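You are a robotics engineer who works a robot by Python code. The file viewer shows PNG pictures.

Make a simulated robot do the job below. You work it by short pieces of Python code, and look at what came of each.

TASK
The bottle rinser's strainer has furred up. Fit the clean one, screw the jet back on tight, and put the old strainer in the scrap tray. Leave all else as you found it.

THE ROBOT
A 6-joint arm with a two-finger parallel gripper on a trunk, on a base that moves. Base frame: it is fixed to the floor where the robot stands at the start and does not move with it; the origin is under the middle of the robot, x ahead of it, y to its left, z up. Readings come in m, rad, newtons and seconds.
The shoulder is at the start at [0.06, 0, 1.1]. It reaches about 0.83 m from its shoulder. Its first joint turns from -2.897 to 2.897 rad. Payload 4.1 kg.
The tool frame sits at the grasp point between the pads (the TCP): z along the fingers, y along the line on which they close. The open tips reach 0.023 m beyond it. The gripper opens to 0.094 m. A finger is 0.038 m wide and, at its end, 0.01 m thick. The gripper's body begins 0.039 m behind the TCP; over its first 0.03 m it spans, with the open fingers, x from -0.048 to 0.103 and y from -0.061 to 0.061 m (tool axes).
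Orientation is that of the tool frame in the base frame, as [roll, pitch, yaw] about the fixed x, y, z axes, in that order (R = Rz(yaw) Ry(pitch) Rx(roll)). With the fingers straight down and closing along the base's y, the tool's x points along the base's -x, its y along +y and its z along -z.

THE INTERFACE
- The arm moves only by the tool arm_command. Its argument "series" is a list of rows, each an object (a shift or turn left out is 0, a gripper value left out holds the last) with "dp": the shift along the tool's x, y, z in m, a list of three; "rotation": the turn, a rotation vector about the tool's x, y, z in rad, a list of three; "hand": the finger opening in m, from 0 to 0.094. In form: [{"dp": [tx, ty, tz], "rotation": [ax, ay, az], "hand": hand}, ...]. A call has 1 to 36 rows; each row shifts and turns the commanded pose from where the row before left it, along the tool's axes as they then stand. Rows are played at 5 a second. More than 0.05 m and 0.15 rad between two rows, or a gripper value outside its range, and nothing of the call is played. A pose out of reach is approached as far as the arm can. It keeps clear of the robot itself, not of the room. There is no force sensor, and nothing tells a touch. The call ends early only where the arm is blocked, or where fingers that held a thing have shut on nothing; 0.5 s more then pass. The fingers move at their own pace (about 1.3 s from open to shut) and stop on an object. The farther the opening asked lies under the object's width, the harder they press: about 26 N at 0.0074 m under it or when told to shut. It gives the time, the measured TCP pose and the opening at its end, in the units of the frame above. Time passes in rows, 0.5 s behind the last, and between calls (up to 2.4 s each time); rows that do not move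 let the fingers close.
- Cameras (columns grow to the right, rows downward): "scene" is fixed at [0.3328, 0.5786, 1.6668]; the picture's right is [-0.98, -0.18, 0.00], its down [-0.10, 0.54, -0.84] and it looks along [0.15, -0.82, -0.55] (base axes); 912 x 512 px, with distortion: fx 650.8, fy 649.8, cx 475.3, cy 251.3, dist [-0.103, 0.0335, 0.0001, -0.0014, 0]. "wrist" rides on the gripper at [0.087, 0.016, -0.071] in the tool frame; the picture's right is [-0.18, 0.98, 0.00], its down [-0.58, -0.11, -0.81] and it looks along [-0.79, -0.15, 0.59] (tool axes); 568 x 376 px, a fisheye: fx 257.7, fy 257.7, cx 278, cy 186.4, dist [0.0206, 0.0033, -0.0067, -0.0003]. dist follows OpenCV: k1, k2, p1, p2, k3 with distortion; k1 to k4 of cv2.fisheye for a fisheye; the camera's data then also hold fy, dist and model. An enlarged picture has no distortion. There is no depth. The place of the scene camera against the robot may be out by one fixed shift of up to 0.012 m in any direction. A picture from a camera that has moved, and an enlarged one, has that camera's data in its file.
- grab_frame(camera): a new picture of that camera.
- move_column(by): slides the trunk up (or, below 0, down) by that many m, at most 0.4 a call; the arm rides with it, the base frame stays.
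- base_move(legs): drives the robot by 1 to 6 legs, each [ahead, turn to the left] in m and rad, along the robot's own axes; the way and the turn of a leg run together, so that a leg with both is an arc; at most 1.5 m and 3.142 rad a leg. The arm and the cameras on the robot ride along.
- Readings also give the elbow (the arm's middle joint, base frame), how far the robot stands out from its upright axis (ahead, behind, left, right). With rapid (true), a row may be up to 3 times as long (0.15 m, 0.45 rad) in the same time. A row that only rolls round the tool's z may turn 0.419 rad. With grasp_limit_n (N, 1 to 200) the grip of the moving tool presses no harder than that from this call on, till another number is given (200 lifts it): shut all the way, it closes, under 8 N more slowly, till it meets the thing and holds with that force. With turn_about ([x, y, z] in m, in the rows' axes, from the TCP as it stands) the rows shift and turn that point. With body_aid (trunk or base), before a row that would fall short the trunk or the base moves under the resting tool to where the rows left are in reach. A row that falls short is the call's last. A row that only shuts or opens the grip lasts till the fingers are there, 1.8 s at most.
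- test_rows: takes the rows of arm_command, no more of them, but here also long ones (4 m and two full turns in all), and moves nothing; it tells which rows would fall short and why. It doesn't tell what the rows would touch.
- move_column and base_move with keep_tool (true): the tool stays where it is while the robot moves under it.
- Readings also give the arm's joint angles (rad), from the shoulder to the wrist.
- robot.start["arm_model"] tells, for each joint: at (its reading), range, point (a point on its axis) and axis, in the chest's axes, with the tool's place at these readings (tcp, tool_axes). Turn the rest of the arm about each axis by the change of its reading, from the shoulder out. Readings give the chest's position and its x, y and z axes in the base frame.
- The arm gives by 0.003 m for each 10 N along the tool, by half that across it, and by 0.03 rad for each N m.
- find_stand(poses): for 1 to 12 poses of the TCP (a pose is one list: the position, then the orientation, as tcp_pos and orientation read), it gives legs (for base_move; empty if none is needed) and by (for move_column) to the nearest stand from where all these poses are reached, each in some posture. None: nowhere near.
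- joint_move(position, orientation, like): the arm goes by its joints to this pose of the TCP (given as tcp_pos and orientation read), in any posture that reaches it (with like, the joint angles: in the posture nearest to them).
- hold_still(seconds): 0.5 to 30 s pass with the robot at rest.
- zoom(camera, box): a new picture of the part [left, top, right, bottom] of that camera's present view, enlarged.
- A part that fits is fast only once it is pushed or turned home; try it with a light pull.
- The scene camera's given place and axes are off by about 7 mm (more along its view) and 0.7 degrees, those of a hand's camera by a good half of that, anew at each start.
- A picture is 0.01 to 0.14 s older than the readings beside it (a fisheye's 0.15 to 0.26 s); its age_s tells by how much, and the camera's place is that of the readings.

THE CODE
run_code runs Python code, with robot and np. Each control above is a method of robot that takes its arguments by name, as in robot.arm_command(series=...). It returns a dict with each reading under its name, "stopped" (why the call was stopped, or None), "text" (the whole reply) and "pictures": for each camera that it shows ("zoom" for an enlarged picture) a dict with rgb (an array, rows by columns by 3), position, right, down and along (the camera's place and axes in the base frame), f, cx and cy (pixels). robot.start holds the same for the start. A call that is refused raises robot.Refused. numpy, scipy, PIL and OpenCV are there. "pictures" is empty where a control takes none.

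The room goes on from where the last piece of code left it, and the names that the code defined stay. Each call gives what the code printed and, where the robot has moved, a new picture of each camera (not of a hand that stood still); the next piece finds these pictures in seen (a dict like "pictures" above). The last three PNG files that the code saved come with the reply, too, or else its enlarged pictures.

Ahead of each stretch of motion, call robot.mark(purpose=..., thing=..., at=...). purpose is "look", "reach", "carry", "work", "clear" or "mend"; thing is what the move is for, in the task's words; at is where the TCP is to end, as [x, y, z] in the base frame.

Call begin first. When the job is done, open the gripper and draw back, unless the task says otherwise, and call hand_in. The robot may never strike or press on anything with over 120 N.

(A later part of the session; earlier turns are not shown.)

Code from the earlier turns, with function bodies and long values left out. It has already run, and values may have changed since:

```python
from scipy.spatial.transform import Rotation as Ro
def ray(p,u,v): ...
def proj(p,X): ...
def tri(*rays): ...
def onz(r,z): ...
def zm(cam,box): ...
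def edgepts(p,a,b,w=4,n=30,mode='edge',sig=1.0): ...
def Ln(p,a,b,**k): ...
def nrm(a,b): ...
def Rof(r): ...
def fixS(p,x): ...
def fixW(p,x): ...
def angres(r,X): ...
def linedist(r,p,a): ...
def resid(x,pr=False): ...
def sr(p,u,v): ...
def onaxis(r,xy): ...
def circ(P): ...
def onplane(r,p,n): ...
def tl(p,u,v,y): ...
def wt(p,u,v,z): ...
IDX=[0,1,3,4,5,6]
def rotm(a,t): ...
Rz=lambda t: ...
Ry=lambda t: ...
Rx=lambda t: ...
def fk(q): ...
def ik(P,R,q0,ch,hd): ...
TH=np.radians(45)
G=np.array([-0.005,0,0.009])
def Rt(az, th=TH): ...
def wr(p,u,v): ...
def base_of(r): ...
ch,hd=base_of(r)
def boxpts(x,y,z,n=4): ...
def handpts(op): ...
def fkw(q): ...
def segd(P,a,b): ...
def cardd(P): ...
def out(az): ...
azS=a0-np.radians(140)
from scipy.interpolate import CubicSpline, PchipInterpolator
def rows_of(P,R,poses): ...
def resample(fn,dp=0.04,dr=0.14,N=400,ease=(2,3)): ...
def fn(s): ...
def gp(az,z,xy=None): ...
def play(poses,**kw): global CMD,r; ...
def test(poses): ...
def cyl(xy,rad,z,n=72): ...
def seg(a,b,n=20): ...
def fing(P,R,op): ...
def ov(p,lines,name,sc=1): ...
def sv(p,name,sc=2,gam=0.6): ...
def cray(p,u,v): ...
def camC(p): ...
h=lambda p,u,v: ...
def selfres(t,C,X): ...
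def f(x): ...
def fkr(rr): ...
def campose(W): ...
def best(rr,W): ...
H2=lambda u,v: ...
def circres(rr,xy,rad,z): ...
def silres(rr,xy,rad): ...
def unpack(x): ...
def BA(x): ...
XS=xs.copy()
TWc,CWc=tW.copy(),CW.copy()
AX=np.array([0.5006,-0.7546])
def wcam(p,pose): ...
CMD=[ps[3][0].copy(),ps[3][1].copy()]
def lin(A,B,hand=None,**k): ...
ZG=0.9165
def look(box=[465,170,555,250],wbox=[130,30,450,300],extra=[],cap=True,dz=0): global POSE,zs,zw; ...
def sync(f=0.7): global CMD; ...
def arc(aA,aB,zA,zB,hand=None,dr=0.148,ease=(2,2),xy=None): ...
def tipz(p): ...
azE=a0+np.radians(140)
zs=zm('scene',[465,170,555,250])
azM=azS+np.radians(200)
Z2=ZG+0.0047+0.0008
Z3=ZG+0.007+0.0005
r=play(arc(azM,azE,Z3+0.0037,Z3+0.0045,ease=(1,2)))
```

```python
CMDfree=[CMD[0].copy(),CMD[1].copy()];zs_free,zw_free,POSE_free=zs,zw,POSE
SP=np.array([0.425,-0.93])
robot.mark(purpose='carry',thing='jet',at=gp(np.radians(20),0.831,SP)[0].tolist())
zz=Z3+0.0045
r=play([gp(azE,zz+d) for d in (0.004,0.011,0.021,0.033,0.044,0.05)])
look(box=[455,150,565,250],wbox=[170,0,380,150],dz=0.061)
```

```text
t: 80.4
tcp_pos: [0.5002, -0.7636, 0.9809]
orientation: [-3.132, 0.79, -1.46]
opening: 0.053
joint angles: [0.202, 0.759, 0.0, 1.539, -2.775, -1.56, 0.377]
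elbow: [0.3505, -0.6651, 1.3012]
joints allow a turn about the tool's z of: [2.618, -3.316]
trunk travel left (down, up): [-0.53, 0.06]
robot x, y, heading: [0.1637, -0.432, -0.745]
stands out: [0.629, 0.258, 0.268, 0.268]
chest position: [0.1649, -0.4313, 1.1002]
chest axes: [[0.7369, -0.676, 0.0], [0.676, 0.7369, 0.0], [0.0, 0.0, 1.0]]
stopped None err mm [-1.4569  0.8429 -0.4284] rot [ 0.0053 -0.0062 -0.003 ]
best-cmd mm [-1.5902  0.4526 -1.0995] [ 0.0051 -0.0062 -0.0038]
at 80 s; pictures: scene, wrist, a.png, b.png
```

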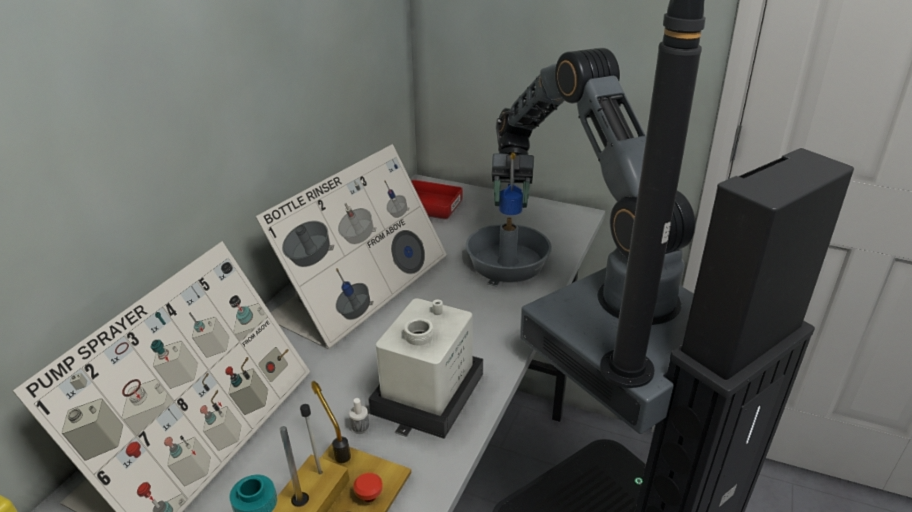

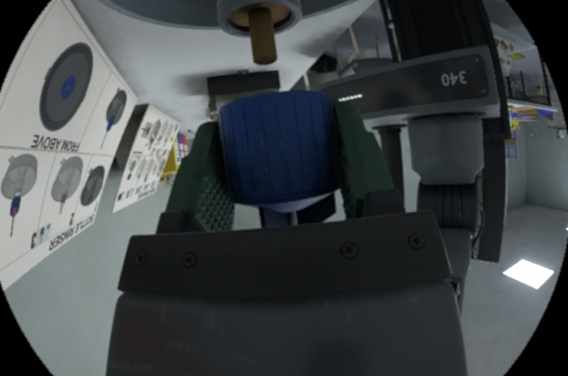

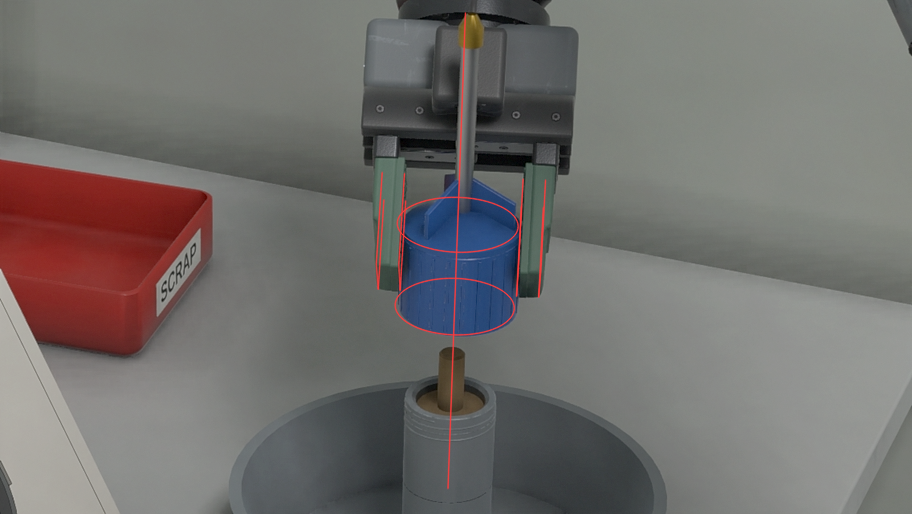

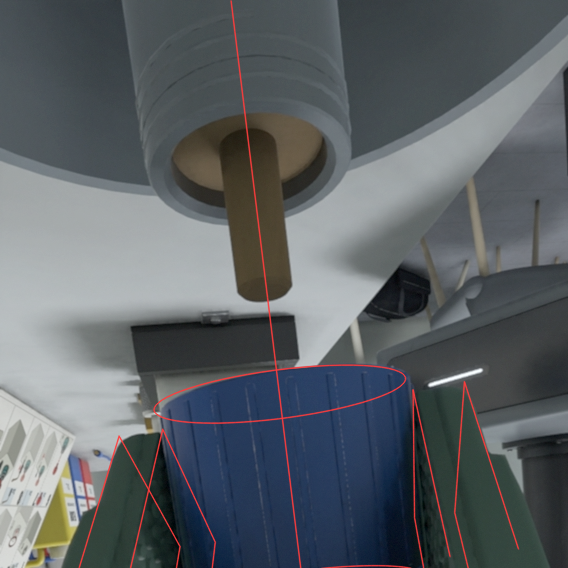

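```python
zs_up,zw_up,POSE_up=zs,zw,POSE;CMD_up=[CMD[0].copy(),CMD[1].copy()];W_up=seen['wrist']
Zn=zm('scene',[492,208,528,244]);print(Zn['f'])
ov(fixS(Zn,XS),[cyl(AX,.021,.902),cyl(AX,.0165,.902),cyl(AX,.006,.924)],'a.png',2)
def spath(way,g=G,dp=0.04,dr=0.14,ease=(2,3),hand=None,th=TH):
    way=np.array(way,float)
    d=np.r_[0,np.cumsum([max(np.linalg.norm(b[:3]-a[:3]),0.2*abs(b[3]-a[3]))**0.8 for a,b in zip(way,way[1:])])]
    sp=PchipInterpolator(d/d[-1],way)
    def fn(s):
        v=sp(s);R=Rt(v[3],v[4] if len(v)>4 else th);return v[:3]-R@g,R
    return [(p,R,hand) for p,R in resample(fn,dp=dp,dr=dr,ease=ease)]
def here(g=G):
    z=CMD[1][:,2];return [*(CMD[0]+CMD[1]@g),np.arctan2(z[1],z[0])]
def rinserd(H):
    rr=np.linalg.norm(H[:,:2]-AX,axis=1)
    return min(np.hypot(np.maximum(rr-.103,0),np.maximum(H[:,2]-.851,0)).min(),np.hypot(np.maximum(rr-.021,0),np.maximum(H[:,2]-.902,0)).min(),np.hypot(np.maximum(rr-.006,0),np.maximum(H[:,2]-.924,0)).min())
def check(pth,op,extra=None,more=None):
    q=np.array(r['joint angles'])
    for p in pth:
        H=handpts(op) if extra is None else np.r_[handpts(op),extra]
        H=H@p[1].T+p[0];q,e=ik(p[0],p[1],q,ch,hd)
        print(p[0].round(3),q[IDX].round(2),'e %.4f low %.3f rinser %.3f card %.3f wall %.3f'%(e,H[:,2].min(),rinserd(H),cardd(H).min(),((H[:,:2]-[0.2716,-1.0727])@[0.207,0.978]).min()),more(H,q) if more else '')
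    print(len(pth),test(pth[:36]))
capT=(cyl([0,0],.027,-.031,24))@Rt(0)+G
azP=np.radians(20);D=np.radians
h0=here()
pth=spath([h0,[0.465,-0.84,0.972,D(60)],[*(SP+[.002,.006]),0.89,D(24)],[*SP,0.85,azP],[*SP,0.836,azP]],dp=0.035,ease=(1,3))
check(pth,.054,capT)
```

```text
9249.3
[ 0.497 -0.774  0.981] [ 0.23  0.76  1.53 -2.76 -1.56  0.41] e 0.0000 low 0.942 rinser 0.026 card 0.174 wall 0.161 
[ 0.488 -0.792  0.981] [ 0.29  0.77  1.52 -2.71 -1.54  0.46] e 0.0000 low 0.942 rinser 0.023 card 0.183 wall 0.143 
[ 0.48  -0.81   0.979] [ 0.35  0.77  1.52 -2.66 -1.51  0.52] e 0.0000 low 0.940 rinser 0.027 card 0.195 wall 0.126 
[ 0.471 -0.828  0.978] [ 0.4   0.77  1.52 -2.61 -1.48  0.57] e 0.0000 low 0.939 rinser 0.041 card 0.206 wall 0.103 
[ 0.462 -0.846  0.975] [ 0.45  0.78  1.51 -2.56 -1.44  0.62] e 0.0000 low 0.936 rinser 0.057 card 0.218 wall 0.084 
[ 0.452 -0.863  0.969] [ 0.5   0.79  1.51 -2.51 -1.39  0.67] e 0.0000 low 0.931 rinser 0.070 card 0.229 wall 0.068 
[ 0.443 -0.881  0.957] [ 0.55  0.81  1.51 -2.46 -1.34  0.71] e 0.0000 low 0.918 rinser 0.073 card 0.239 wall 0.055 
[ 0.433 -0.899  0.941] [ 0.59  0.85  1.51 -2.4  -1.27  0.74] e 0.0000 low 0.902 rinser 0.059 card 0.249 wall 0.045 
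[ 0.424 -0.916  0.919] [ 0.62  0.89  1.51 -2.33 -1.19  0.76] e 0.0000 low 0.880 rinser 0.053 card 0.258 wall 0.039 
[ 0.418 -0.929  0.889] [ 0.65  0.95  1.5  -2.26 -1.11  0.76] e 0.0000 low 0.850 rinser 0.055 card 0.263 wall 0.038 
[ 0.416 -0.933  0.864] [ 0.66  1.    1.49 -2.22 -1.06  0.74] e 0.0000 low 0.825 rinser 0.046 card 0.263 wall 0.040 
[ 0.416 -0.933  0.847] [ 0.66  1.04  1.48 -2.2  -1.04  0.72] e 0.0000 low 0.808 rinser 0.046 card 0.262 wall 0.041 
[ 0.416 -0.933  0.839] [ 0.66  1.07  1.47 -2.2  -1.04  0.72] e 0.0000 low 0.800 rinser 0.046 card 0.262 wall 0.041 
13 every row is in reach
at 80 s; pictures: scene, wrist, a.png
```

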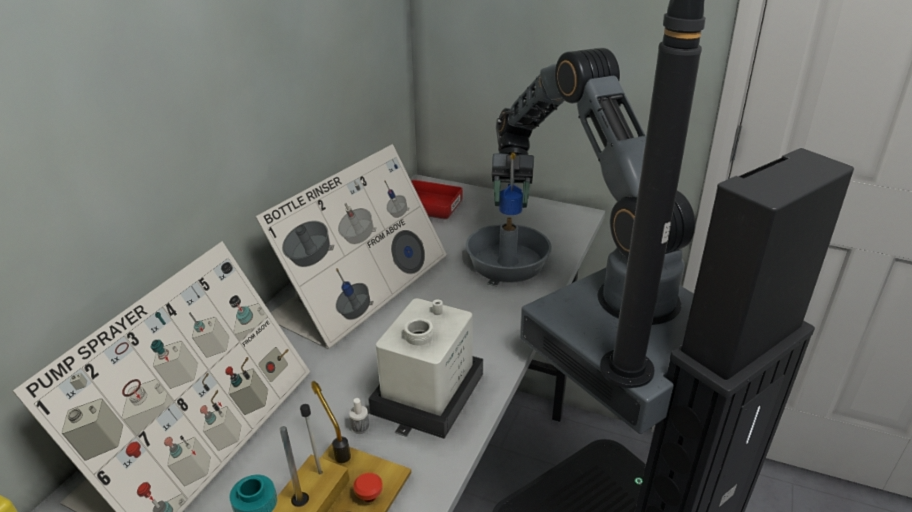

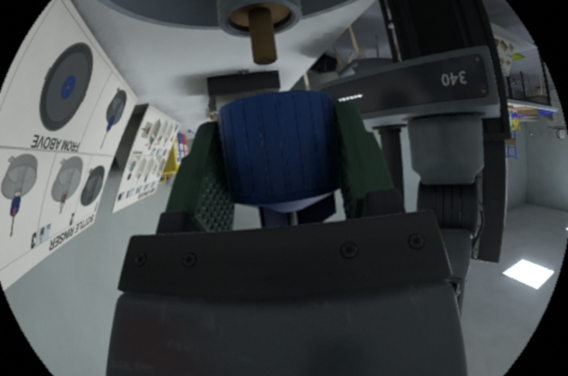

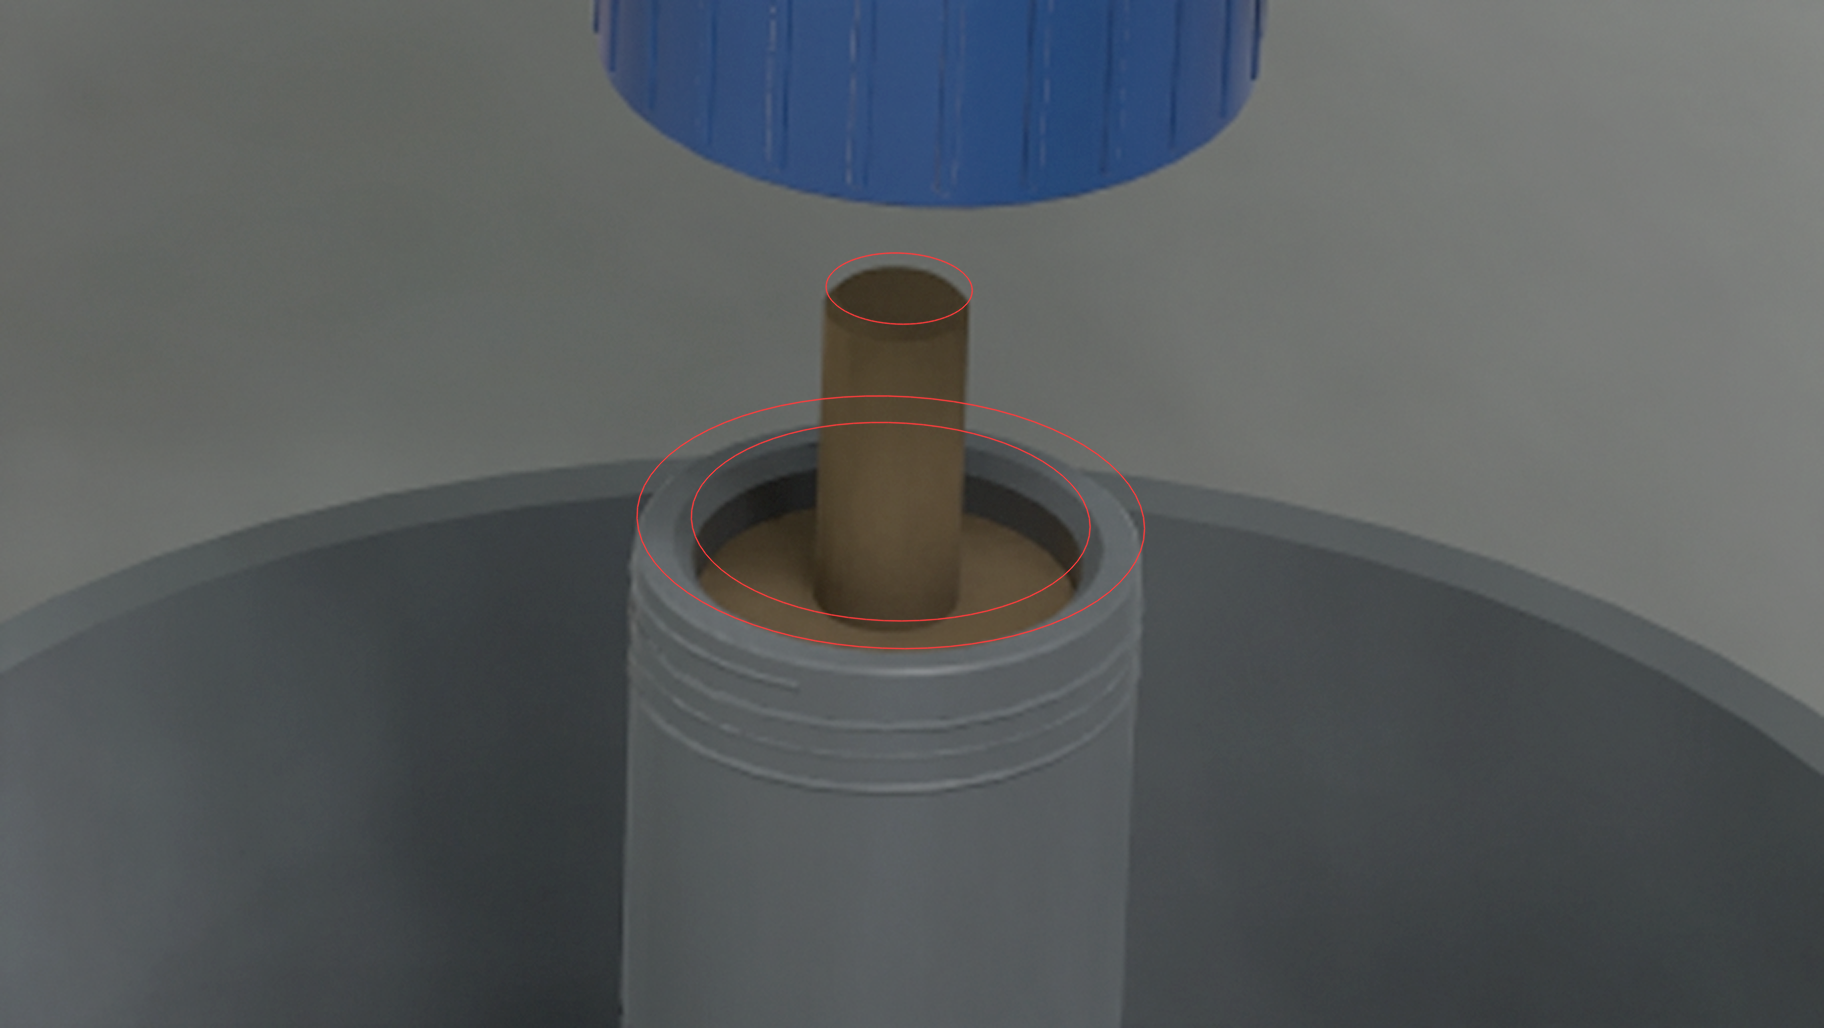

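```python
camcube=boxpts((-.013,.013),(-.013,.013),(-.027,0))@CWc.T+TWc
def handpts(op):
    h=op/2
    return np.r_[boxpts((-.026,.026),(-.047,.047),(-.093,-.039),8),boxpts((-.048,-.026),(-.018,.018),(-.085,-.05)),camcube,seg([.036,.006,-.095],[.09,.016,-.085],8),
      boxpts((-.019,.019),(h,h+.015),(-.04,.023)),boxpts((-.019,.019),(-h-.015,-h),(-.04,.023)),boxpts((-.035,.035),(-.04,.04),(-.21,-.1))]
SP=np.array([0.402,-0.912]);azP=D(10)
pth=spath([h0,[0.455,-0.835,0.972,D(55)],[*(SP+[.003,.005]),0.89,D(14)],[*SP,0.85,azP],[*SP,0.835,azP]],dp=0.035,ease=(1,3))
check(pth,.054,capT)
robot.mark(purpose='carry',thing='jet',at=gp(azP,0.831,SP)[0].tolist())
r=play(pth)
look(box=[505,150,605,240],cap=False,extra=[cyl(SP,.027,.800)])
```

```text
[ 0.497 -0.773  0.981] [ 0.23  0.76  1.54 -2.76 -1.55  0.41] e 0.0000 low 0.947 rinser 0.026 card 0.172 wall 0.162 
[ 0.487 -0.789  0.981] [ 0.29  0.75  1.54 -2.71 -1.53  0.46] e 0.0000 low 0.947 rinser 0.023 card 0.182 wall 0.146 
[ 0.477 -0.804  0.98 ] [ 0.35  0.75  1.56 -2.65 -1.49  0.51] e 0.0000 low 0.946 rinser 0.025 card 0.195 wall 0.131 
[ 0.467 -0.819  0.978] [ 0.4   0.74  1.57 -2.6  -1.45  0.56] e 0.0000 low 0.944 rinser 0.037 card 0.206 wall 0.111 
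[ 0.456 -0.833  0.976] [ 0.46  0.74  1.59 -2.55 -1.41  0.61] e 0.0000 low 0.943 rinser 0.051 card 0.218 wall 0.095 
[ 0.446 -0.847  0.974] [ 0.51  0.73  1.61 -2.5  -1.36  0.65] e 0.0000 low 0.940 rinser 0.063 card 0.231 wall 0.083 
[ 0.435 -0.861  0.966] [ 0.55  0.74  1.63 -2.44 -1.3   0.69] e 0.0000 low 0.932 rinser 0.074 card 0.241 wall 0.074 
[ 0.424 -0.874  0.954] [ 0.59  0.75  1.66 -2.38 -1.23  0.72] e 0.0000 low 0.920 rinser 0.069 card 0.250 wall 0.069 
[ 0.414 -0.887  0.939] [ 0.63  0.77  1.68 -2.31 -1.15  0.73] e 0.0000 low 0.905 rinser 0.058 card 0.259 wall 0.068 
[ 0.403 -0.9    0.919] [ 0.67  0.8   1.7  -2.23 -1.07  0.73] e 0.0000 low 0.885 rinser 0.050 card 0.267 wall 0.069 
[ 0.395 -0.91   0.889] [ 0.69  0.85  1.71 -2.13 -0.98  0.71] e 0.0000 low 0.856 rinser 0.050 card 0.272 wall 0.074 
[ 0.393 -0.913  0.864] [ 0.7   0.91  1.7  -2.07 -0.94  0.67] e 0.0000 low 0.830 rinser 0.040 card 0.272 wall 0.078 
[ 0.392 -0.914  0.846] [ 0.7   0.96  1.69 -2.05 -0.92  0.64] e 0.0000 low 0.813 rinser 0.039 card 0.269 wall 0.079 
[ 0.392 -0.914  0.838] [ 0.7   0.98  1.68 -2.04 -0.92  0.63] e 0.0000 low 0.804 rinser 0.039 card 0.267 wall 0.079 
14 every row is in reach
t: 83.7
tcp_pos: [0.3913, -0.9116, 0.8362]
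orientation: [3.136, 0.789, -2.971]
opening: 0.053
joint angles: [0.703, 0.984, 0.0, 1.677, -2.04, -0.918, 0.625]
elbow: [0.2433, -0.7509, 1.2422]
joints allow a turn about the tool's z of: [2.269, -3.491]
trunk travel left (down, up): [-0.53, 0.06]
robot x, y, heading: [0.1637, -0.432, -0.745]
stands out: [0.54, 0.258, 0.268, 0.36]
chest position: [0.1649, -0.4312, 1.1002]
chest axes: [[0.7369, -0.676, 0.0001], [0.676, 0.7369, -0.0001], [0.0, 0.0001, 1.0]]
stopped None err mm [-0.9509  2.119  -1.6284] rot [ 0.0045 -0.0029  0.    ]
best-cmd mm [-0.4091  1.4981 -1.5658] [ 0.004  -0.0027 -0.0002]
at 84 s; pictures: scene, wrist, a.png, b.png
```

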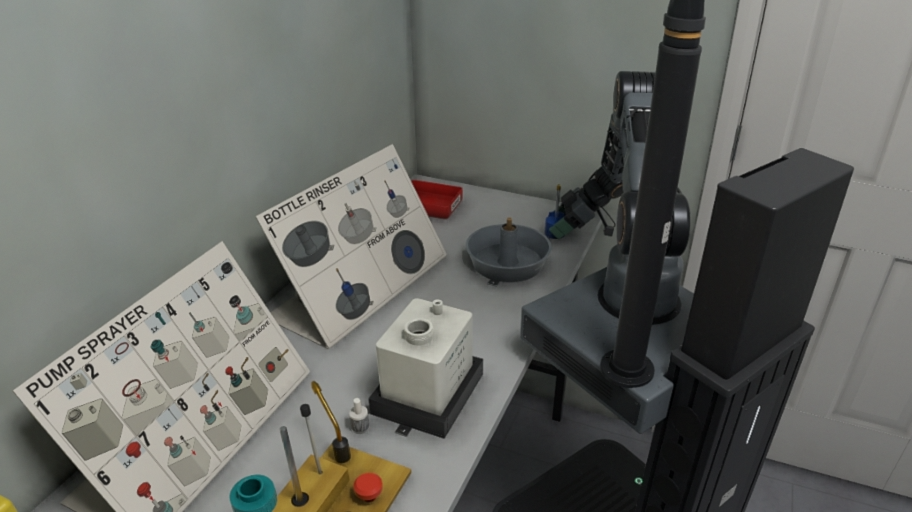

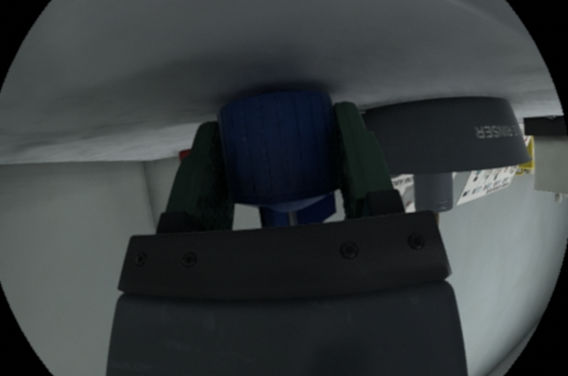

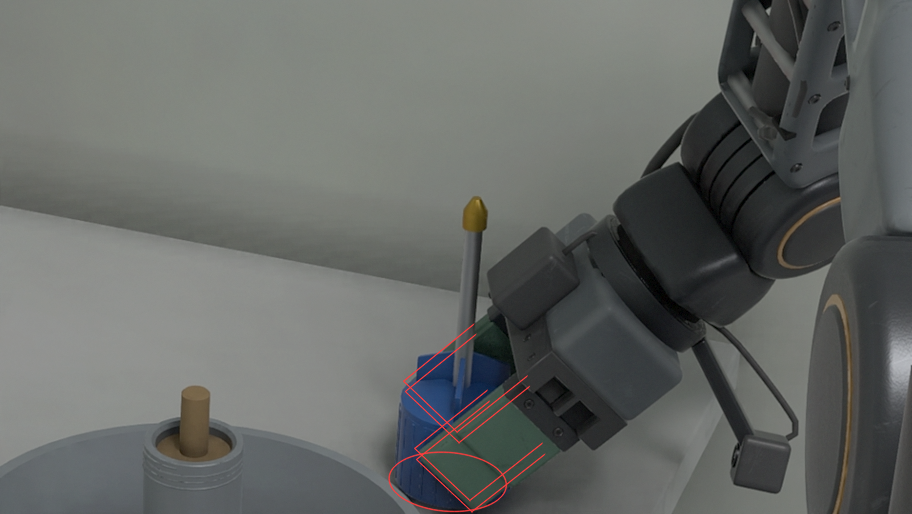

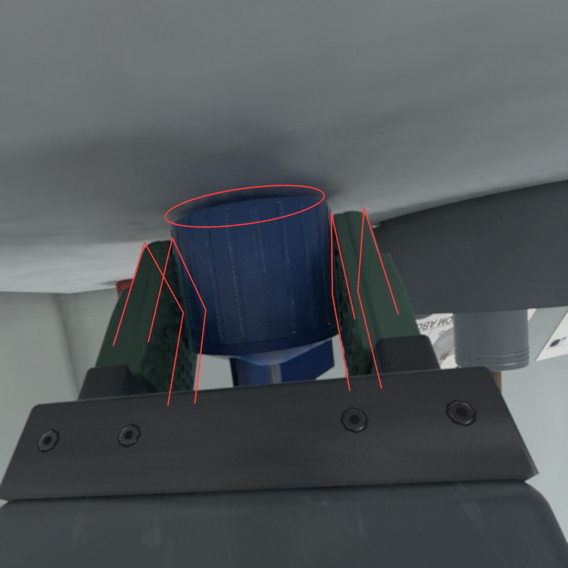

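```python
def tipat(p,xy,z):
    im=p['rgb'].astype(float);w=np.clip((im[...,0]-im[...,2])/(im.sum(2)+10)-0.12,0,0.15)
    u0,v0=proj(fixS(p,XS),[*xy,z])[0];m=np.zeros(w.shape);k=p['f']*0.02/1.45
    m[max(0,int(v0-k)):int(v0+k),int(u0-k*.6):int(u0+k*.6)]=1;w*=m
    if w.sum()==0:return None
    vv,uu=np.indices(w.shape);u,v=(w*uu).sum()/w.sum(),(w*vv).sum()/w.sum()
    return onaxis(sr(p,u,v),xy),w.sum()/p['f']**2*1e6
print(tipat(zs,SP,0.936))
r=play([gp(azP,0.8322,SP),gp(azP,0.8305,SP)])
look(box=[520,170,600,245],cap=False,extra=[cyl(SP,.027,.800)]);print(tipat(zs,SP,0.936))
```

```text
(array([ 0.3991, -0.9121,  0.9369]), np.float64(7.451344522080099))
t: 84.3
tcp_pos: [0.3922, -0.9132, 0.833]
orientation: [3.136, 0.789, -2.971]
opening: 0.053
joint angles: [0.703, 0.993, 0.0, 1.67, -2.039, -0.916, 0.623]
elbow: [0.2453, -0.75, 1.2389]
joints allow a turn about the tool's z of: [2.269, -3.491]
trunk travel left (down, up): [-0.53, 0.06]
robot x, y, heading: [0.1637, -0.432, -0.745]
stands out: [0.54, 0.258, 0.268, 0.36]
chest position: [0.1648, -0.4309, 1.1003]
chest axes: [[0.7369, -0.676, 0.0003], [0.676, 0.7369, -0.0002], [-0.0001, 0.0004, 1.0]]
stopped None err mm [-0.0509  0.519  -0.3284] rot [ 0.0045 -0.0029  0.    ]
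best-cmd mm [-0.0827  0.7327  0.6481] [ 0.0033 -0.0028 -0.0001]
(array([ 0.3994, -0.9121,  0.9343]), np.float64(7.5185470276636135))
at 84 s; pictures: scene, wrist, a.png, b.png
```

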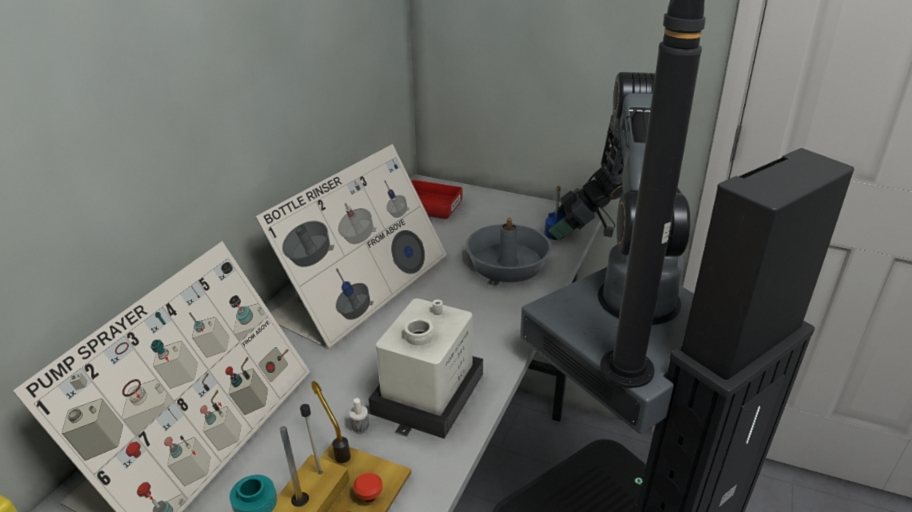

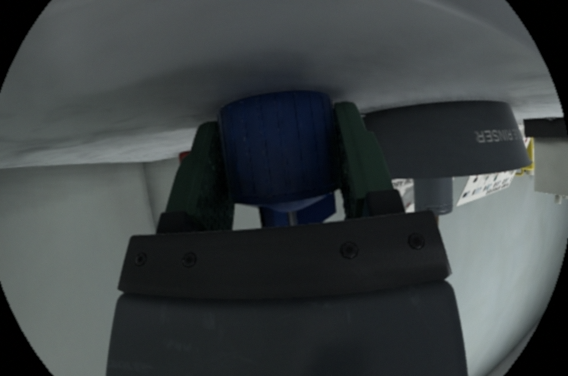

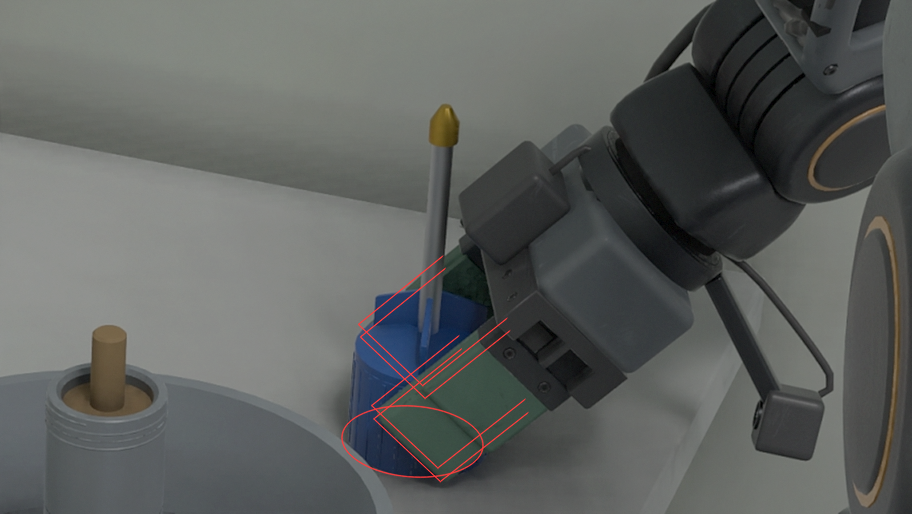

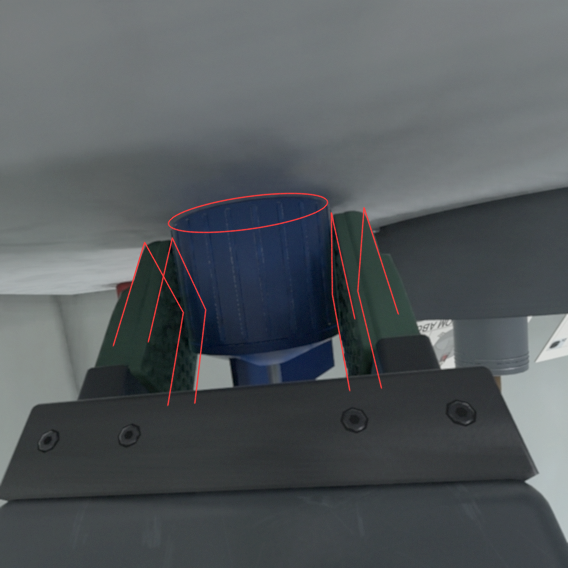

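```python
zs_set,zw_set=zs,zw
Gs=np.array([0.0185,0,0.023]);azO=D(-5);ZS=0.9028
def sp_(az,z,xy=None):
    R=Rt(az);return np.r_[AX if xy is None else xy,z]-R@Gs,R
robot.mark(purpose='clear',thing='jet',at=(CMD[0]+0.05*out(azP)+[0,0,.05]).tolist())
r=play([(*CMD,0.07)])
OFF=np.array([-0.0005,0.0011,-0.0013]);ROFF=np.array([0.005,-0.003,0])
CMD=[CMD[0]+OFF,Ro.from_rotvec(ROFF).as_matrix()@CMD[1]]
JP=np.array([0.3995,-0.911])
def jetd(H):
    rr=np.linalg.norm(H[:,:2]-JP,axis=1)
    return min(np.hypot(np.maximum(rr-.027,0),np.maximum(H[:,2]-.862,0)).min(),np.hypot(np.maximum(rr-.006,0),np.maximum(H[:,2]-.944,0)).min())
h0=np.array(here(Gs))
way=[h0,h0+np.r_[0.052*out(azP)+[0,0,.055],0],[0.385,-0.85,0.915,D(3)],[*(AX+0.04*out(azO)[:2]),0.92,azO],[*AX,ZS,azO]]
pth=spath(way,g=Gs,dp=0.03,ease=(2,3))
pth=[(p,R,0.07 if i<7 else 0.036) for i,(p,R,_) in enumerate(pth)]
check(pth[:7],.07,more=lambda H,q:'jet %.3f'%jetd(H))
q=np.array(r['joint angles'])
for p in pth[7:]:
    H=handpts(.036)@p[1].T+p[0];print(p[0].round(3),round(rinserd(H),3),round(jetd(handpts(.07)@p[1].T+p[0]),3))
print(test(pth))
```

```text
t: 85.1
tcp_pos: [0.3916, -0.9137, 0.8295]
orientation: [3.135, 0.785, -2.971]
opening: 0.0699
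joint angles: [0.703, 0.998, 0.0, 1.669, -2.037, -0.915, 0.62]
elbow: [0.2466, -0.7509, 1.2378]
joints allow a turn about the tool's z of: [2.269, -3.491]
trunk travel left (down, up): [-0.53, 0.06]
robot x, y, heading: [0.1637, -0.432, -0.745]
stands out: [0.547, 0.258, 0.268, 0.36]
chest position: [0.1649, -0.4314, 1.1001]
chest axes: [[0.7368, -0.6761, 0.0], [0.6761, 0.7368, 0.0001], [0.0, -0.0001, 1.0]]
stopped None err mm [-0.6509  0.019  -3.8284] rot [0.0045 0.0012 0.0007]
[ 0.384 -0.915  0.837] [ 0.72  0.98  1.67 -2.06 -0.92  0.62] e 0.0000 low 0.808 rinser 0.040 card 0.273 wall 0.075 jet 0.007
[ 0.369 -0.918  0.848] [ 0.75  0.96  1.68 -2.09 -0.95  0.64] e 0.0000 low 0.819 rinser 0.053 card 0.290 wall 0.069 jet 0.006
[ 0.349 -0.921  0.868] [ 0.8   0.91  1.69 -2.14 -0.98  0.66] e 0.0000 low 0.838 rinser 0.071 card 0.313 wall 0.062 jet 0.014
[ 0.341 -0.92   0.894] [ 0.81  0.84  1.72 -2.17 -1.01  0.69] e 0.0000 low 0.864 rinser 0.085 card 0.325 wall 0.062 jet 0.031
[ 0.35  -0.904  0.915] [ 0.79  0.75  1.82 -2.14 -0.99  0.7 ] e 0.0000 low 0.886 rinser 0.083 card 0.318 wall 0.084 jet 0.021
[ 0.362 -0.883  0.931] [ 0.76  0.66  1.93 -2.08 -0.94  0.7 ] e 0.0000 low 0.901 rinser 0.077 card 0.306 wall 0.112 jet 0.000
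[ 0.375 -0.861  0.942] [ 0.73  0.58  2.04 -2.01 -0.9   0.69] e 0.0000 low 0.912 rinser 0.070 card 0.292 wall 0.143 jet 0.000
7 every row is in reach
[ 0.39  -0.837  0.946] 0.067 0.019
[ 0.404 -0.812  0.947] 0.066 0.043
[ 0.418 -0.787  0.948] 0.05 0.069
[ 0.435 -0.764  0.949] 0.037 0.093
[ 0.459 -0.751  0.949] 0.026 0.11
[ 0.479 -0.751  0.943] 0.012 0.113
[ 0.491 -0.753  0.936] 0.004 0.115
[ 0.497 -0.754  0.932] 0.0 0.114
every row is in reach
at 85 s; pictures: scene, wrist
```

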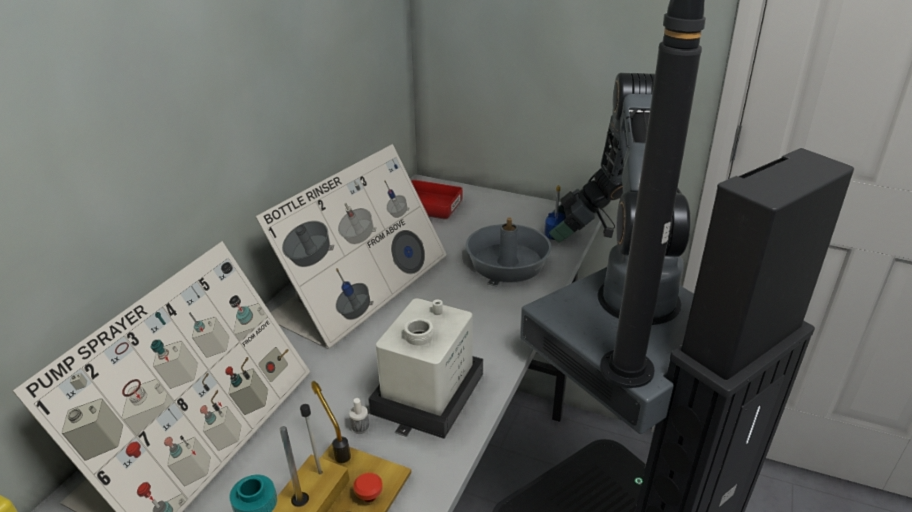

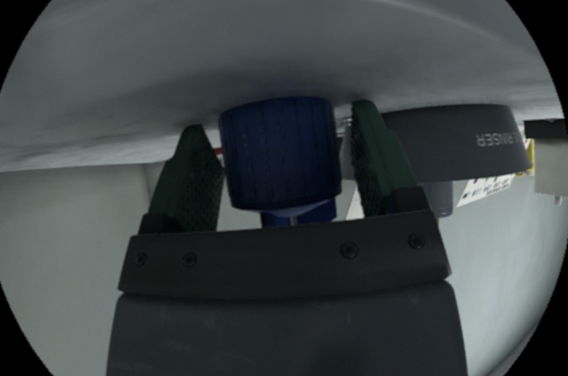

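```python
zw_jetopen=zm('wrist',[130,30,450,300]);zs_jetopen=zm('scene',[520,170,600,245])
way=[h0,h0+np.r_[0.052*out(azP)+[0,0,.05],0],[0.355,-0.86,0.895,D(4)],[*(AX+0.04*out(azO)[:2]),0.922,azO],[*AX,ZS+0.001,azO]]
pth=spath(way,g=Gs,dp=0.03,ease=(2,3))
pth=[(p,R,0.07 if i<5 else 0.036) for i,(p,R,_) in enumerate(pth)]
cl=[jetd(handpts(.07)@p[1].T+p[0]) for p in pth];print(np.round(cl,3));print(np.round([rinserd(handpts(.036)@p[1].T+p[0]) for p in pth],3))
t=test(pth);print(t)
assert min(cl[3:])>0.018 and t.startswith('every')
robot.mark(purpose='reach',thing='old strainer',at=pth[-1][0].tolist())
r=play(pth)
NECK=[cyl(AX,.021,.8997),cyl(AX,.006,.9228),seg([*AX,.86],[*AX,.9228])]
look(box=[480,195,545,250],wbox=[180,40,380,220],cap=False,extra=NECK)
```

```text
[0.007 0.006 0.014 0.028 0.019 0.01  0.015 0.036 0.058 0.079 0.098 0.111
 0.113 0.115 0.115]
[0.051 0.063 0.081 0.09  0.084 0.078 0.069 0.062 0.061 0.057 0.04  0.026
 0.013 0.005 0.001]
every row is in reach
Traceback (most recent call last):
  File "code45", line 8, in <module>
    assert min(cl[3:])>0.018 and t.startswith('every')
           ^^^^^^^^^^^^^^^^^^^^^^^^^^^^^^^^^^^^^^^^^^^
AssertionError
at 85 s; pictures: scene, wrist, 120_zoom.png, 121_zoom.png
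```

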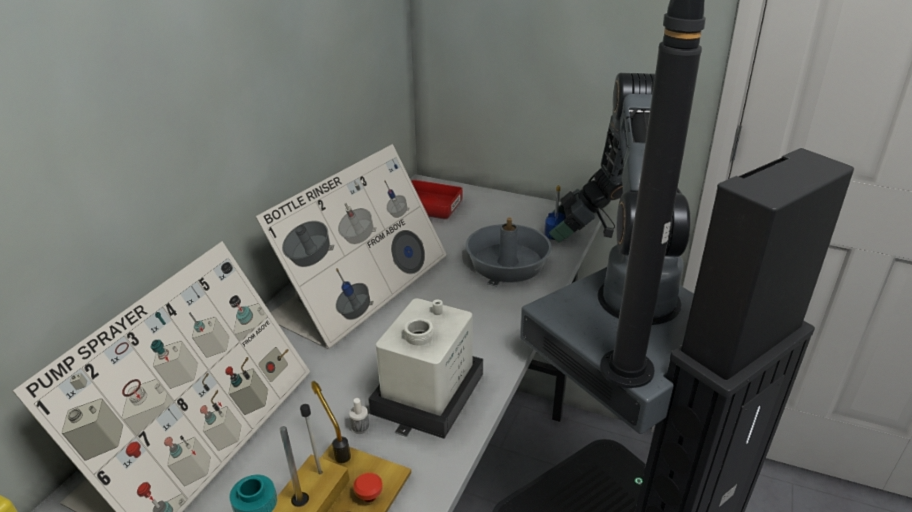

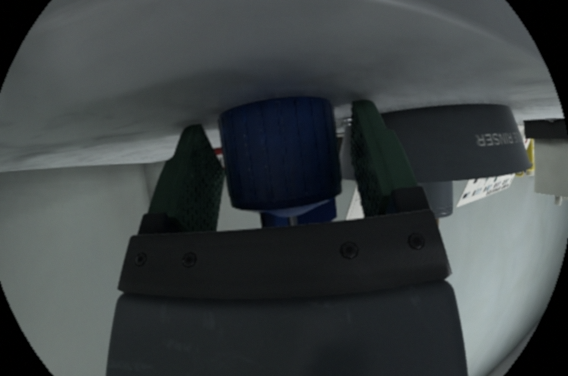

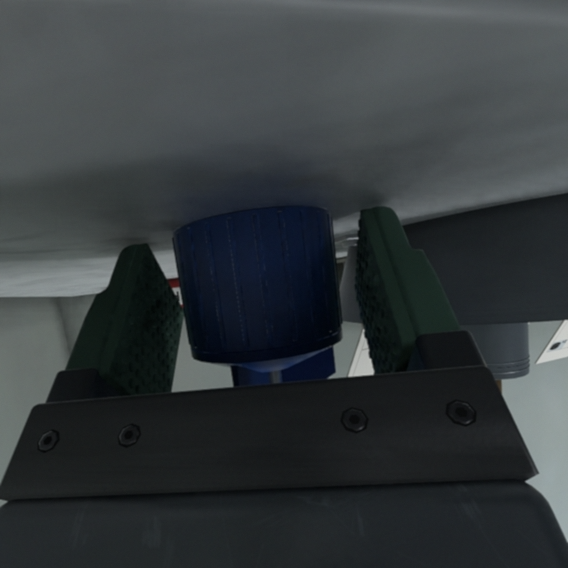

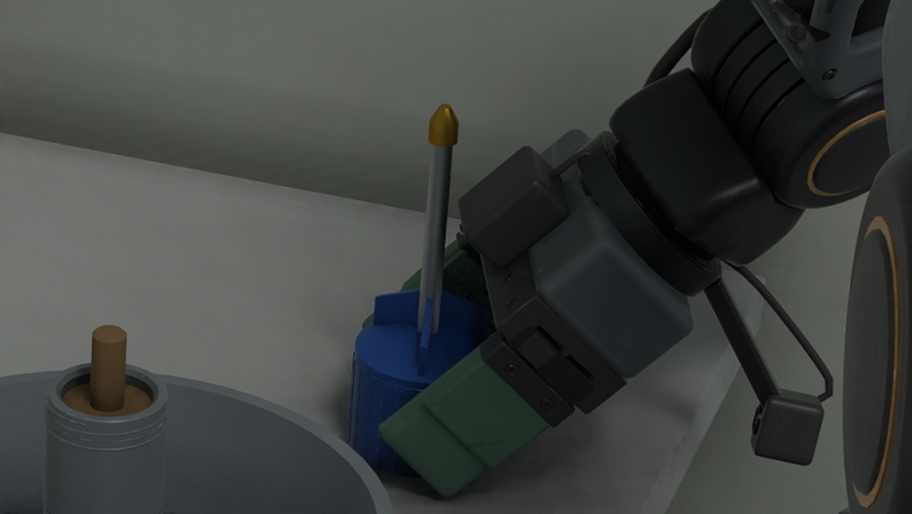

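```python
way=[h0,h0+np.r_[0.056*out(azP)+[0,0,.05],0],[0.347,-0.85,0.895,D(4)],[*(AX+0.04*out(azO)[:2]),0.922,azO],[*AX,ZS+0.001,azO]]
pth=spath(way,g=Gs,dp=0.03,ease=(2,3))
pth=[(p,R,0.07 if i<5 else 0.036) for i,(p,R,_) in enumerate(pth)]
cl=[jetd(handpts(.07)@p[1].T+p[0]) for p in pth];print(np.round(cl,3))
t=test(pth);print(t)
assert min(cl[3:])>0.018 and t.startswith('every')
robot.mark(purpose='reach',thing='old strainer',at=pth[-1][0].tolist())
r=play(pth)
NECK=[cyl(AX,.021,.8997),cyl(AX,.006,.9228),seg([*AX,.86],[*AX,.9228])]
look(box=[480,195,545,250],wbox=[180,40,380,220],cap=False,extra=NECK)
```

```text
[0.007 0.006 0.016 0.03  0.023 0.018 0.025 0.042 0.062 0.081 0.098 0.11
 0.113 0.115 0.115]
every row is in reach
Traceback (most recent call last):
  File "code46", line 7, in <module>
    assert min(cl[3:])>0.018 and t.startswith('every')
           ^^^^^^^^^^^^^^^^^^^^^^^^^^^^^^^^^^^^^^^^^^^
AssertionError
at 85 s; pictures: scene, wrist
```

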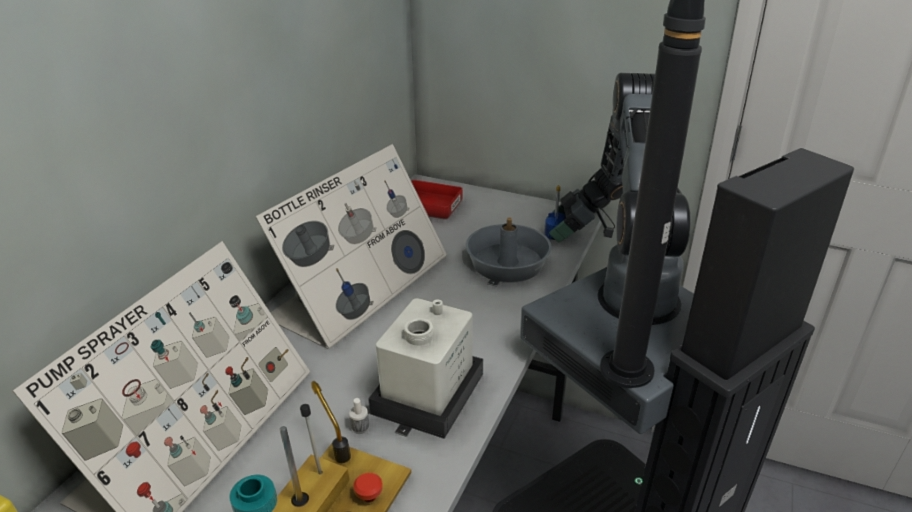

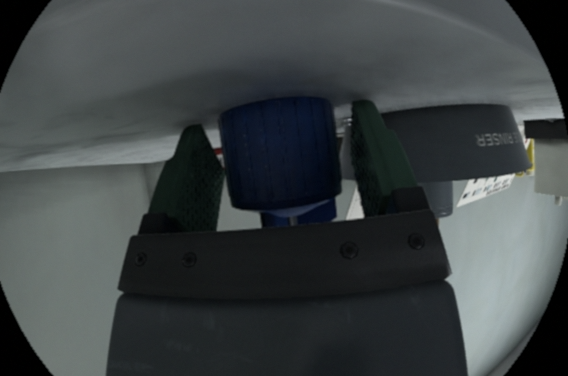

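```python
robot.mark(purpose='reach',thing='old strainer',at=pth[-1][0].tolist())
r=play(pth)
NECK=[cyl(AX,.021,.8997),cyl(AX,.006,.9228),seg([*AX,.86],[*AX,.9228])]
look(box=[480,195,545,250],wbox=[180,40,380,220],cap=False,extra=NECK)
```

```text
t: 88.6
tcp_pos: [0.4973, -0.7536, 0.9319]
orientation: [3.139, 0.789, 3.05]
opening: 0.0359
joint angles: [0.288, 0.464, 0.0, 2.342, -1.297, -0.637, 0.466]
elbow: [0.298, -0.6182, 1.3606]
joints allow a turn about the tool's z of: [2.443, -3.491]
trunk travel left (down, up): [-0.53, 0.06]
robot x, y, heading: [0.1637, -0.432, -0.745]
stands out: [0.504, 0.258, 0.268, 0.268]
chest position: [0.1649, -0.4313, 1.1002]
chest axes: [[0.7369, -0.676, 0.0], [0.676, 0.7369, 0.0], [0.0, 0.0, 1.0]]
stopped None err mm [-0.1301  0.7227 -1.2449] rot [ 0.0015 -0.0038 -0.0025]
best-cmd mm [ 0.2725  0.3339 -1.0731] [ 0.0013 -0.0021 -0.003 ]
at 89 s; pictures: scene, wrist, a.png, b.png
```

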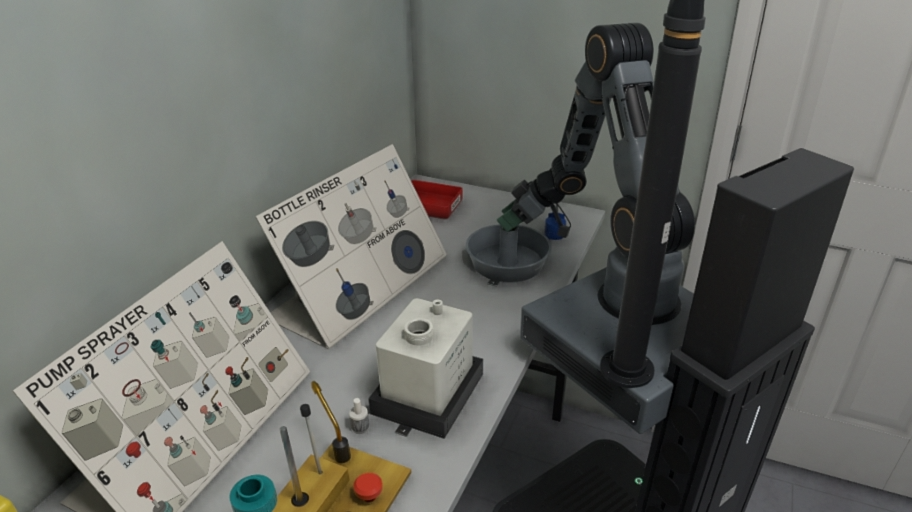

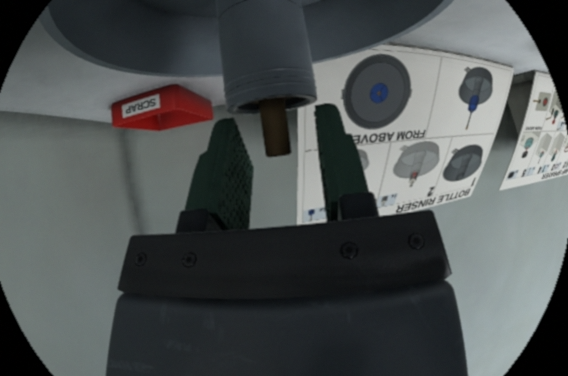

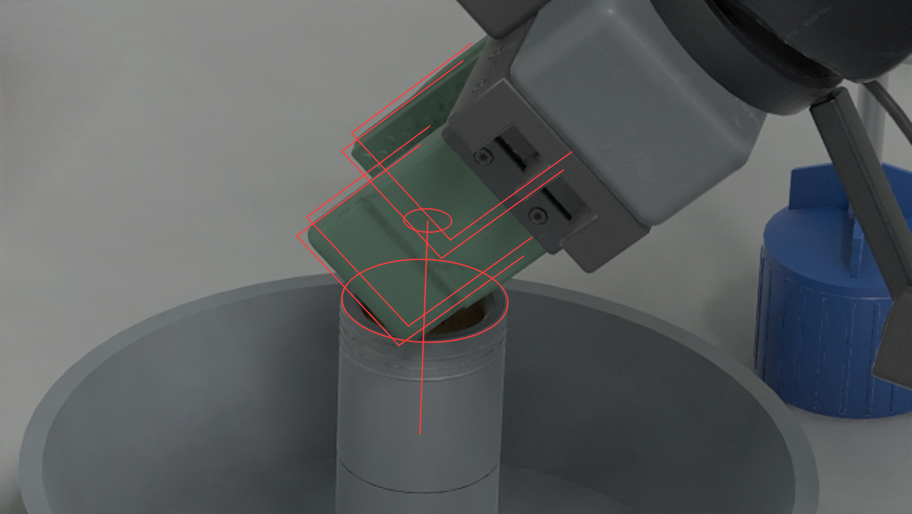

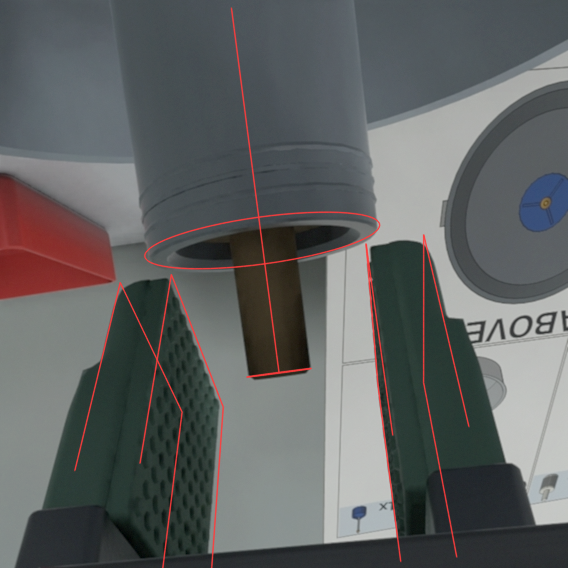

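```python
WB=[180,0,380,200]
zw_old_open=zw;zs_old_open=zs;POSE_old=POSE
w_tray2=(zm('wrist',[100,60,230,160]),POSE)
r=play([(*sp_(azO,ZS),0.02),(*sp_(azO,ZS),0.0)])
zw_old_in=zm('wrist',WB);zs_old_in=zm('scene',[480,175,545,245]);CMD_old_in=[CMD[0].copy(),CMD[1].copy()]
assert 0.007<r['opening']<0.014
robot.mark(purpose='carry',thing='old strainer',at=[0.725,-0.985,0.88])
r=play([sp_(azO,ZS+d) for d in (0.003,0.009,0.018,0.03,0.042,0.051,0.056)])
look(box=[480,175,545,245],wbox=WB,cap=False,extra=NECK)
```

```text
t: 89.7
tcp_pos: [0.4974, -0.754, 0.9304]
orientation: [3.139, 0.789, 3.05]
opening: 0.0107
joint angles: [0.288, 0.468, 0.0, 2.342, -1.292, -0.639, 0.461]
elbow: [0.2964, -0.6185, 1.3629]
joints allow a turn about the tool's z of: [2.443, -3.491]
trunk travel left (down, up): [-0.53, 0.06]
robot x, y, heading: [0.1637, -0.432, -0.745]
stands out: [0.496, 0.258, 0.268, 0.268]
chest position: [0.1649, -0.4312, 1.1002]
chest axes: [[0.7369, -0.676, 0.0001], [0.676, 0.7369, 0.0], [0.0, 0.0001, 1.0]]
stopped None err mm [-0.0301  0.3227 -1.7449] rot [ 0.0015 -0.0038 -0.0025]
t: 91.6
tcp_pos: [0.4978, -0.7539, 0.9872]
orientation: [3.136, 0.785, 3.051]
opening: 0.0107
joint angles: [0.288, 0.286, 0.0, 2.349, -1.531, -0.609, 0.756]
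elbow: [0.2715, -0.5732, 1.3864]
joints allow a turn about the tool's z of: [2.269, -3.665]
trunk travel left (down, up): [-0.53, 0.06]
robot x, y, heading: [0.1637, -0.432, -0.745]
stands out: [0.497, 0.258, 0.268, 0.268]
chest position: [0.1649, -0.4313, 1.1002]
chest axes: [[0.7369, -0.676, 0.0], [0.676, 0.7369, 0.0], [0.0, 0.0, 1.0]]
stopped None err mm [ 0.3699  0.4227 -0.9449] rot [0.004  0.     0.0006]
best-cmd mm [ 0.8139 -0.0438 -0.6172] [ 0.0021 -0.0011 -0.0026]
at 92 s; pictures: scene, wrist, a.png, b.png
```

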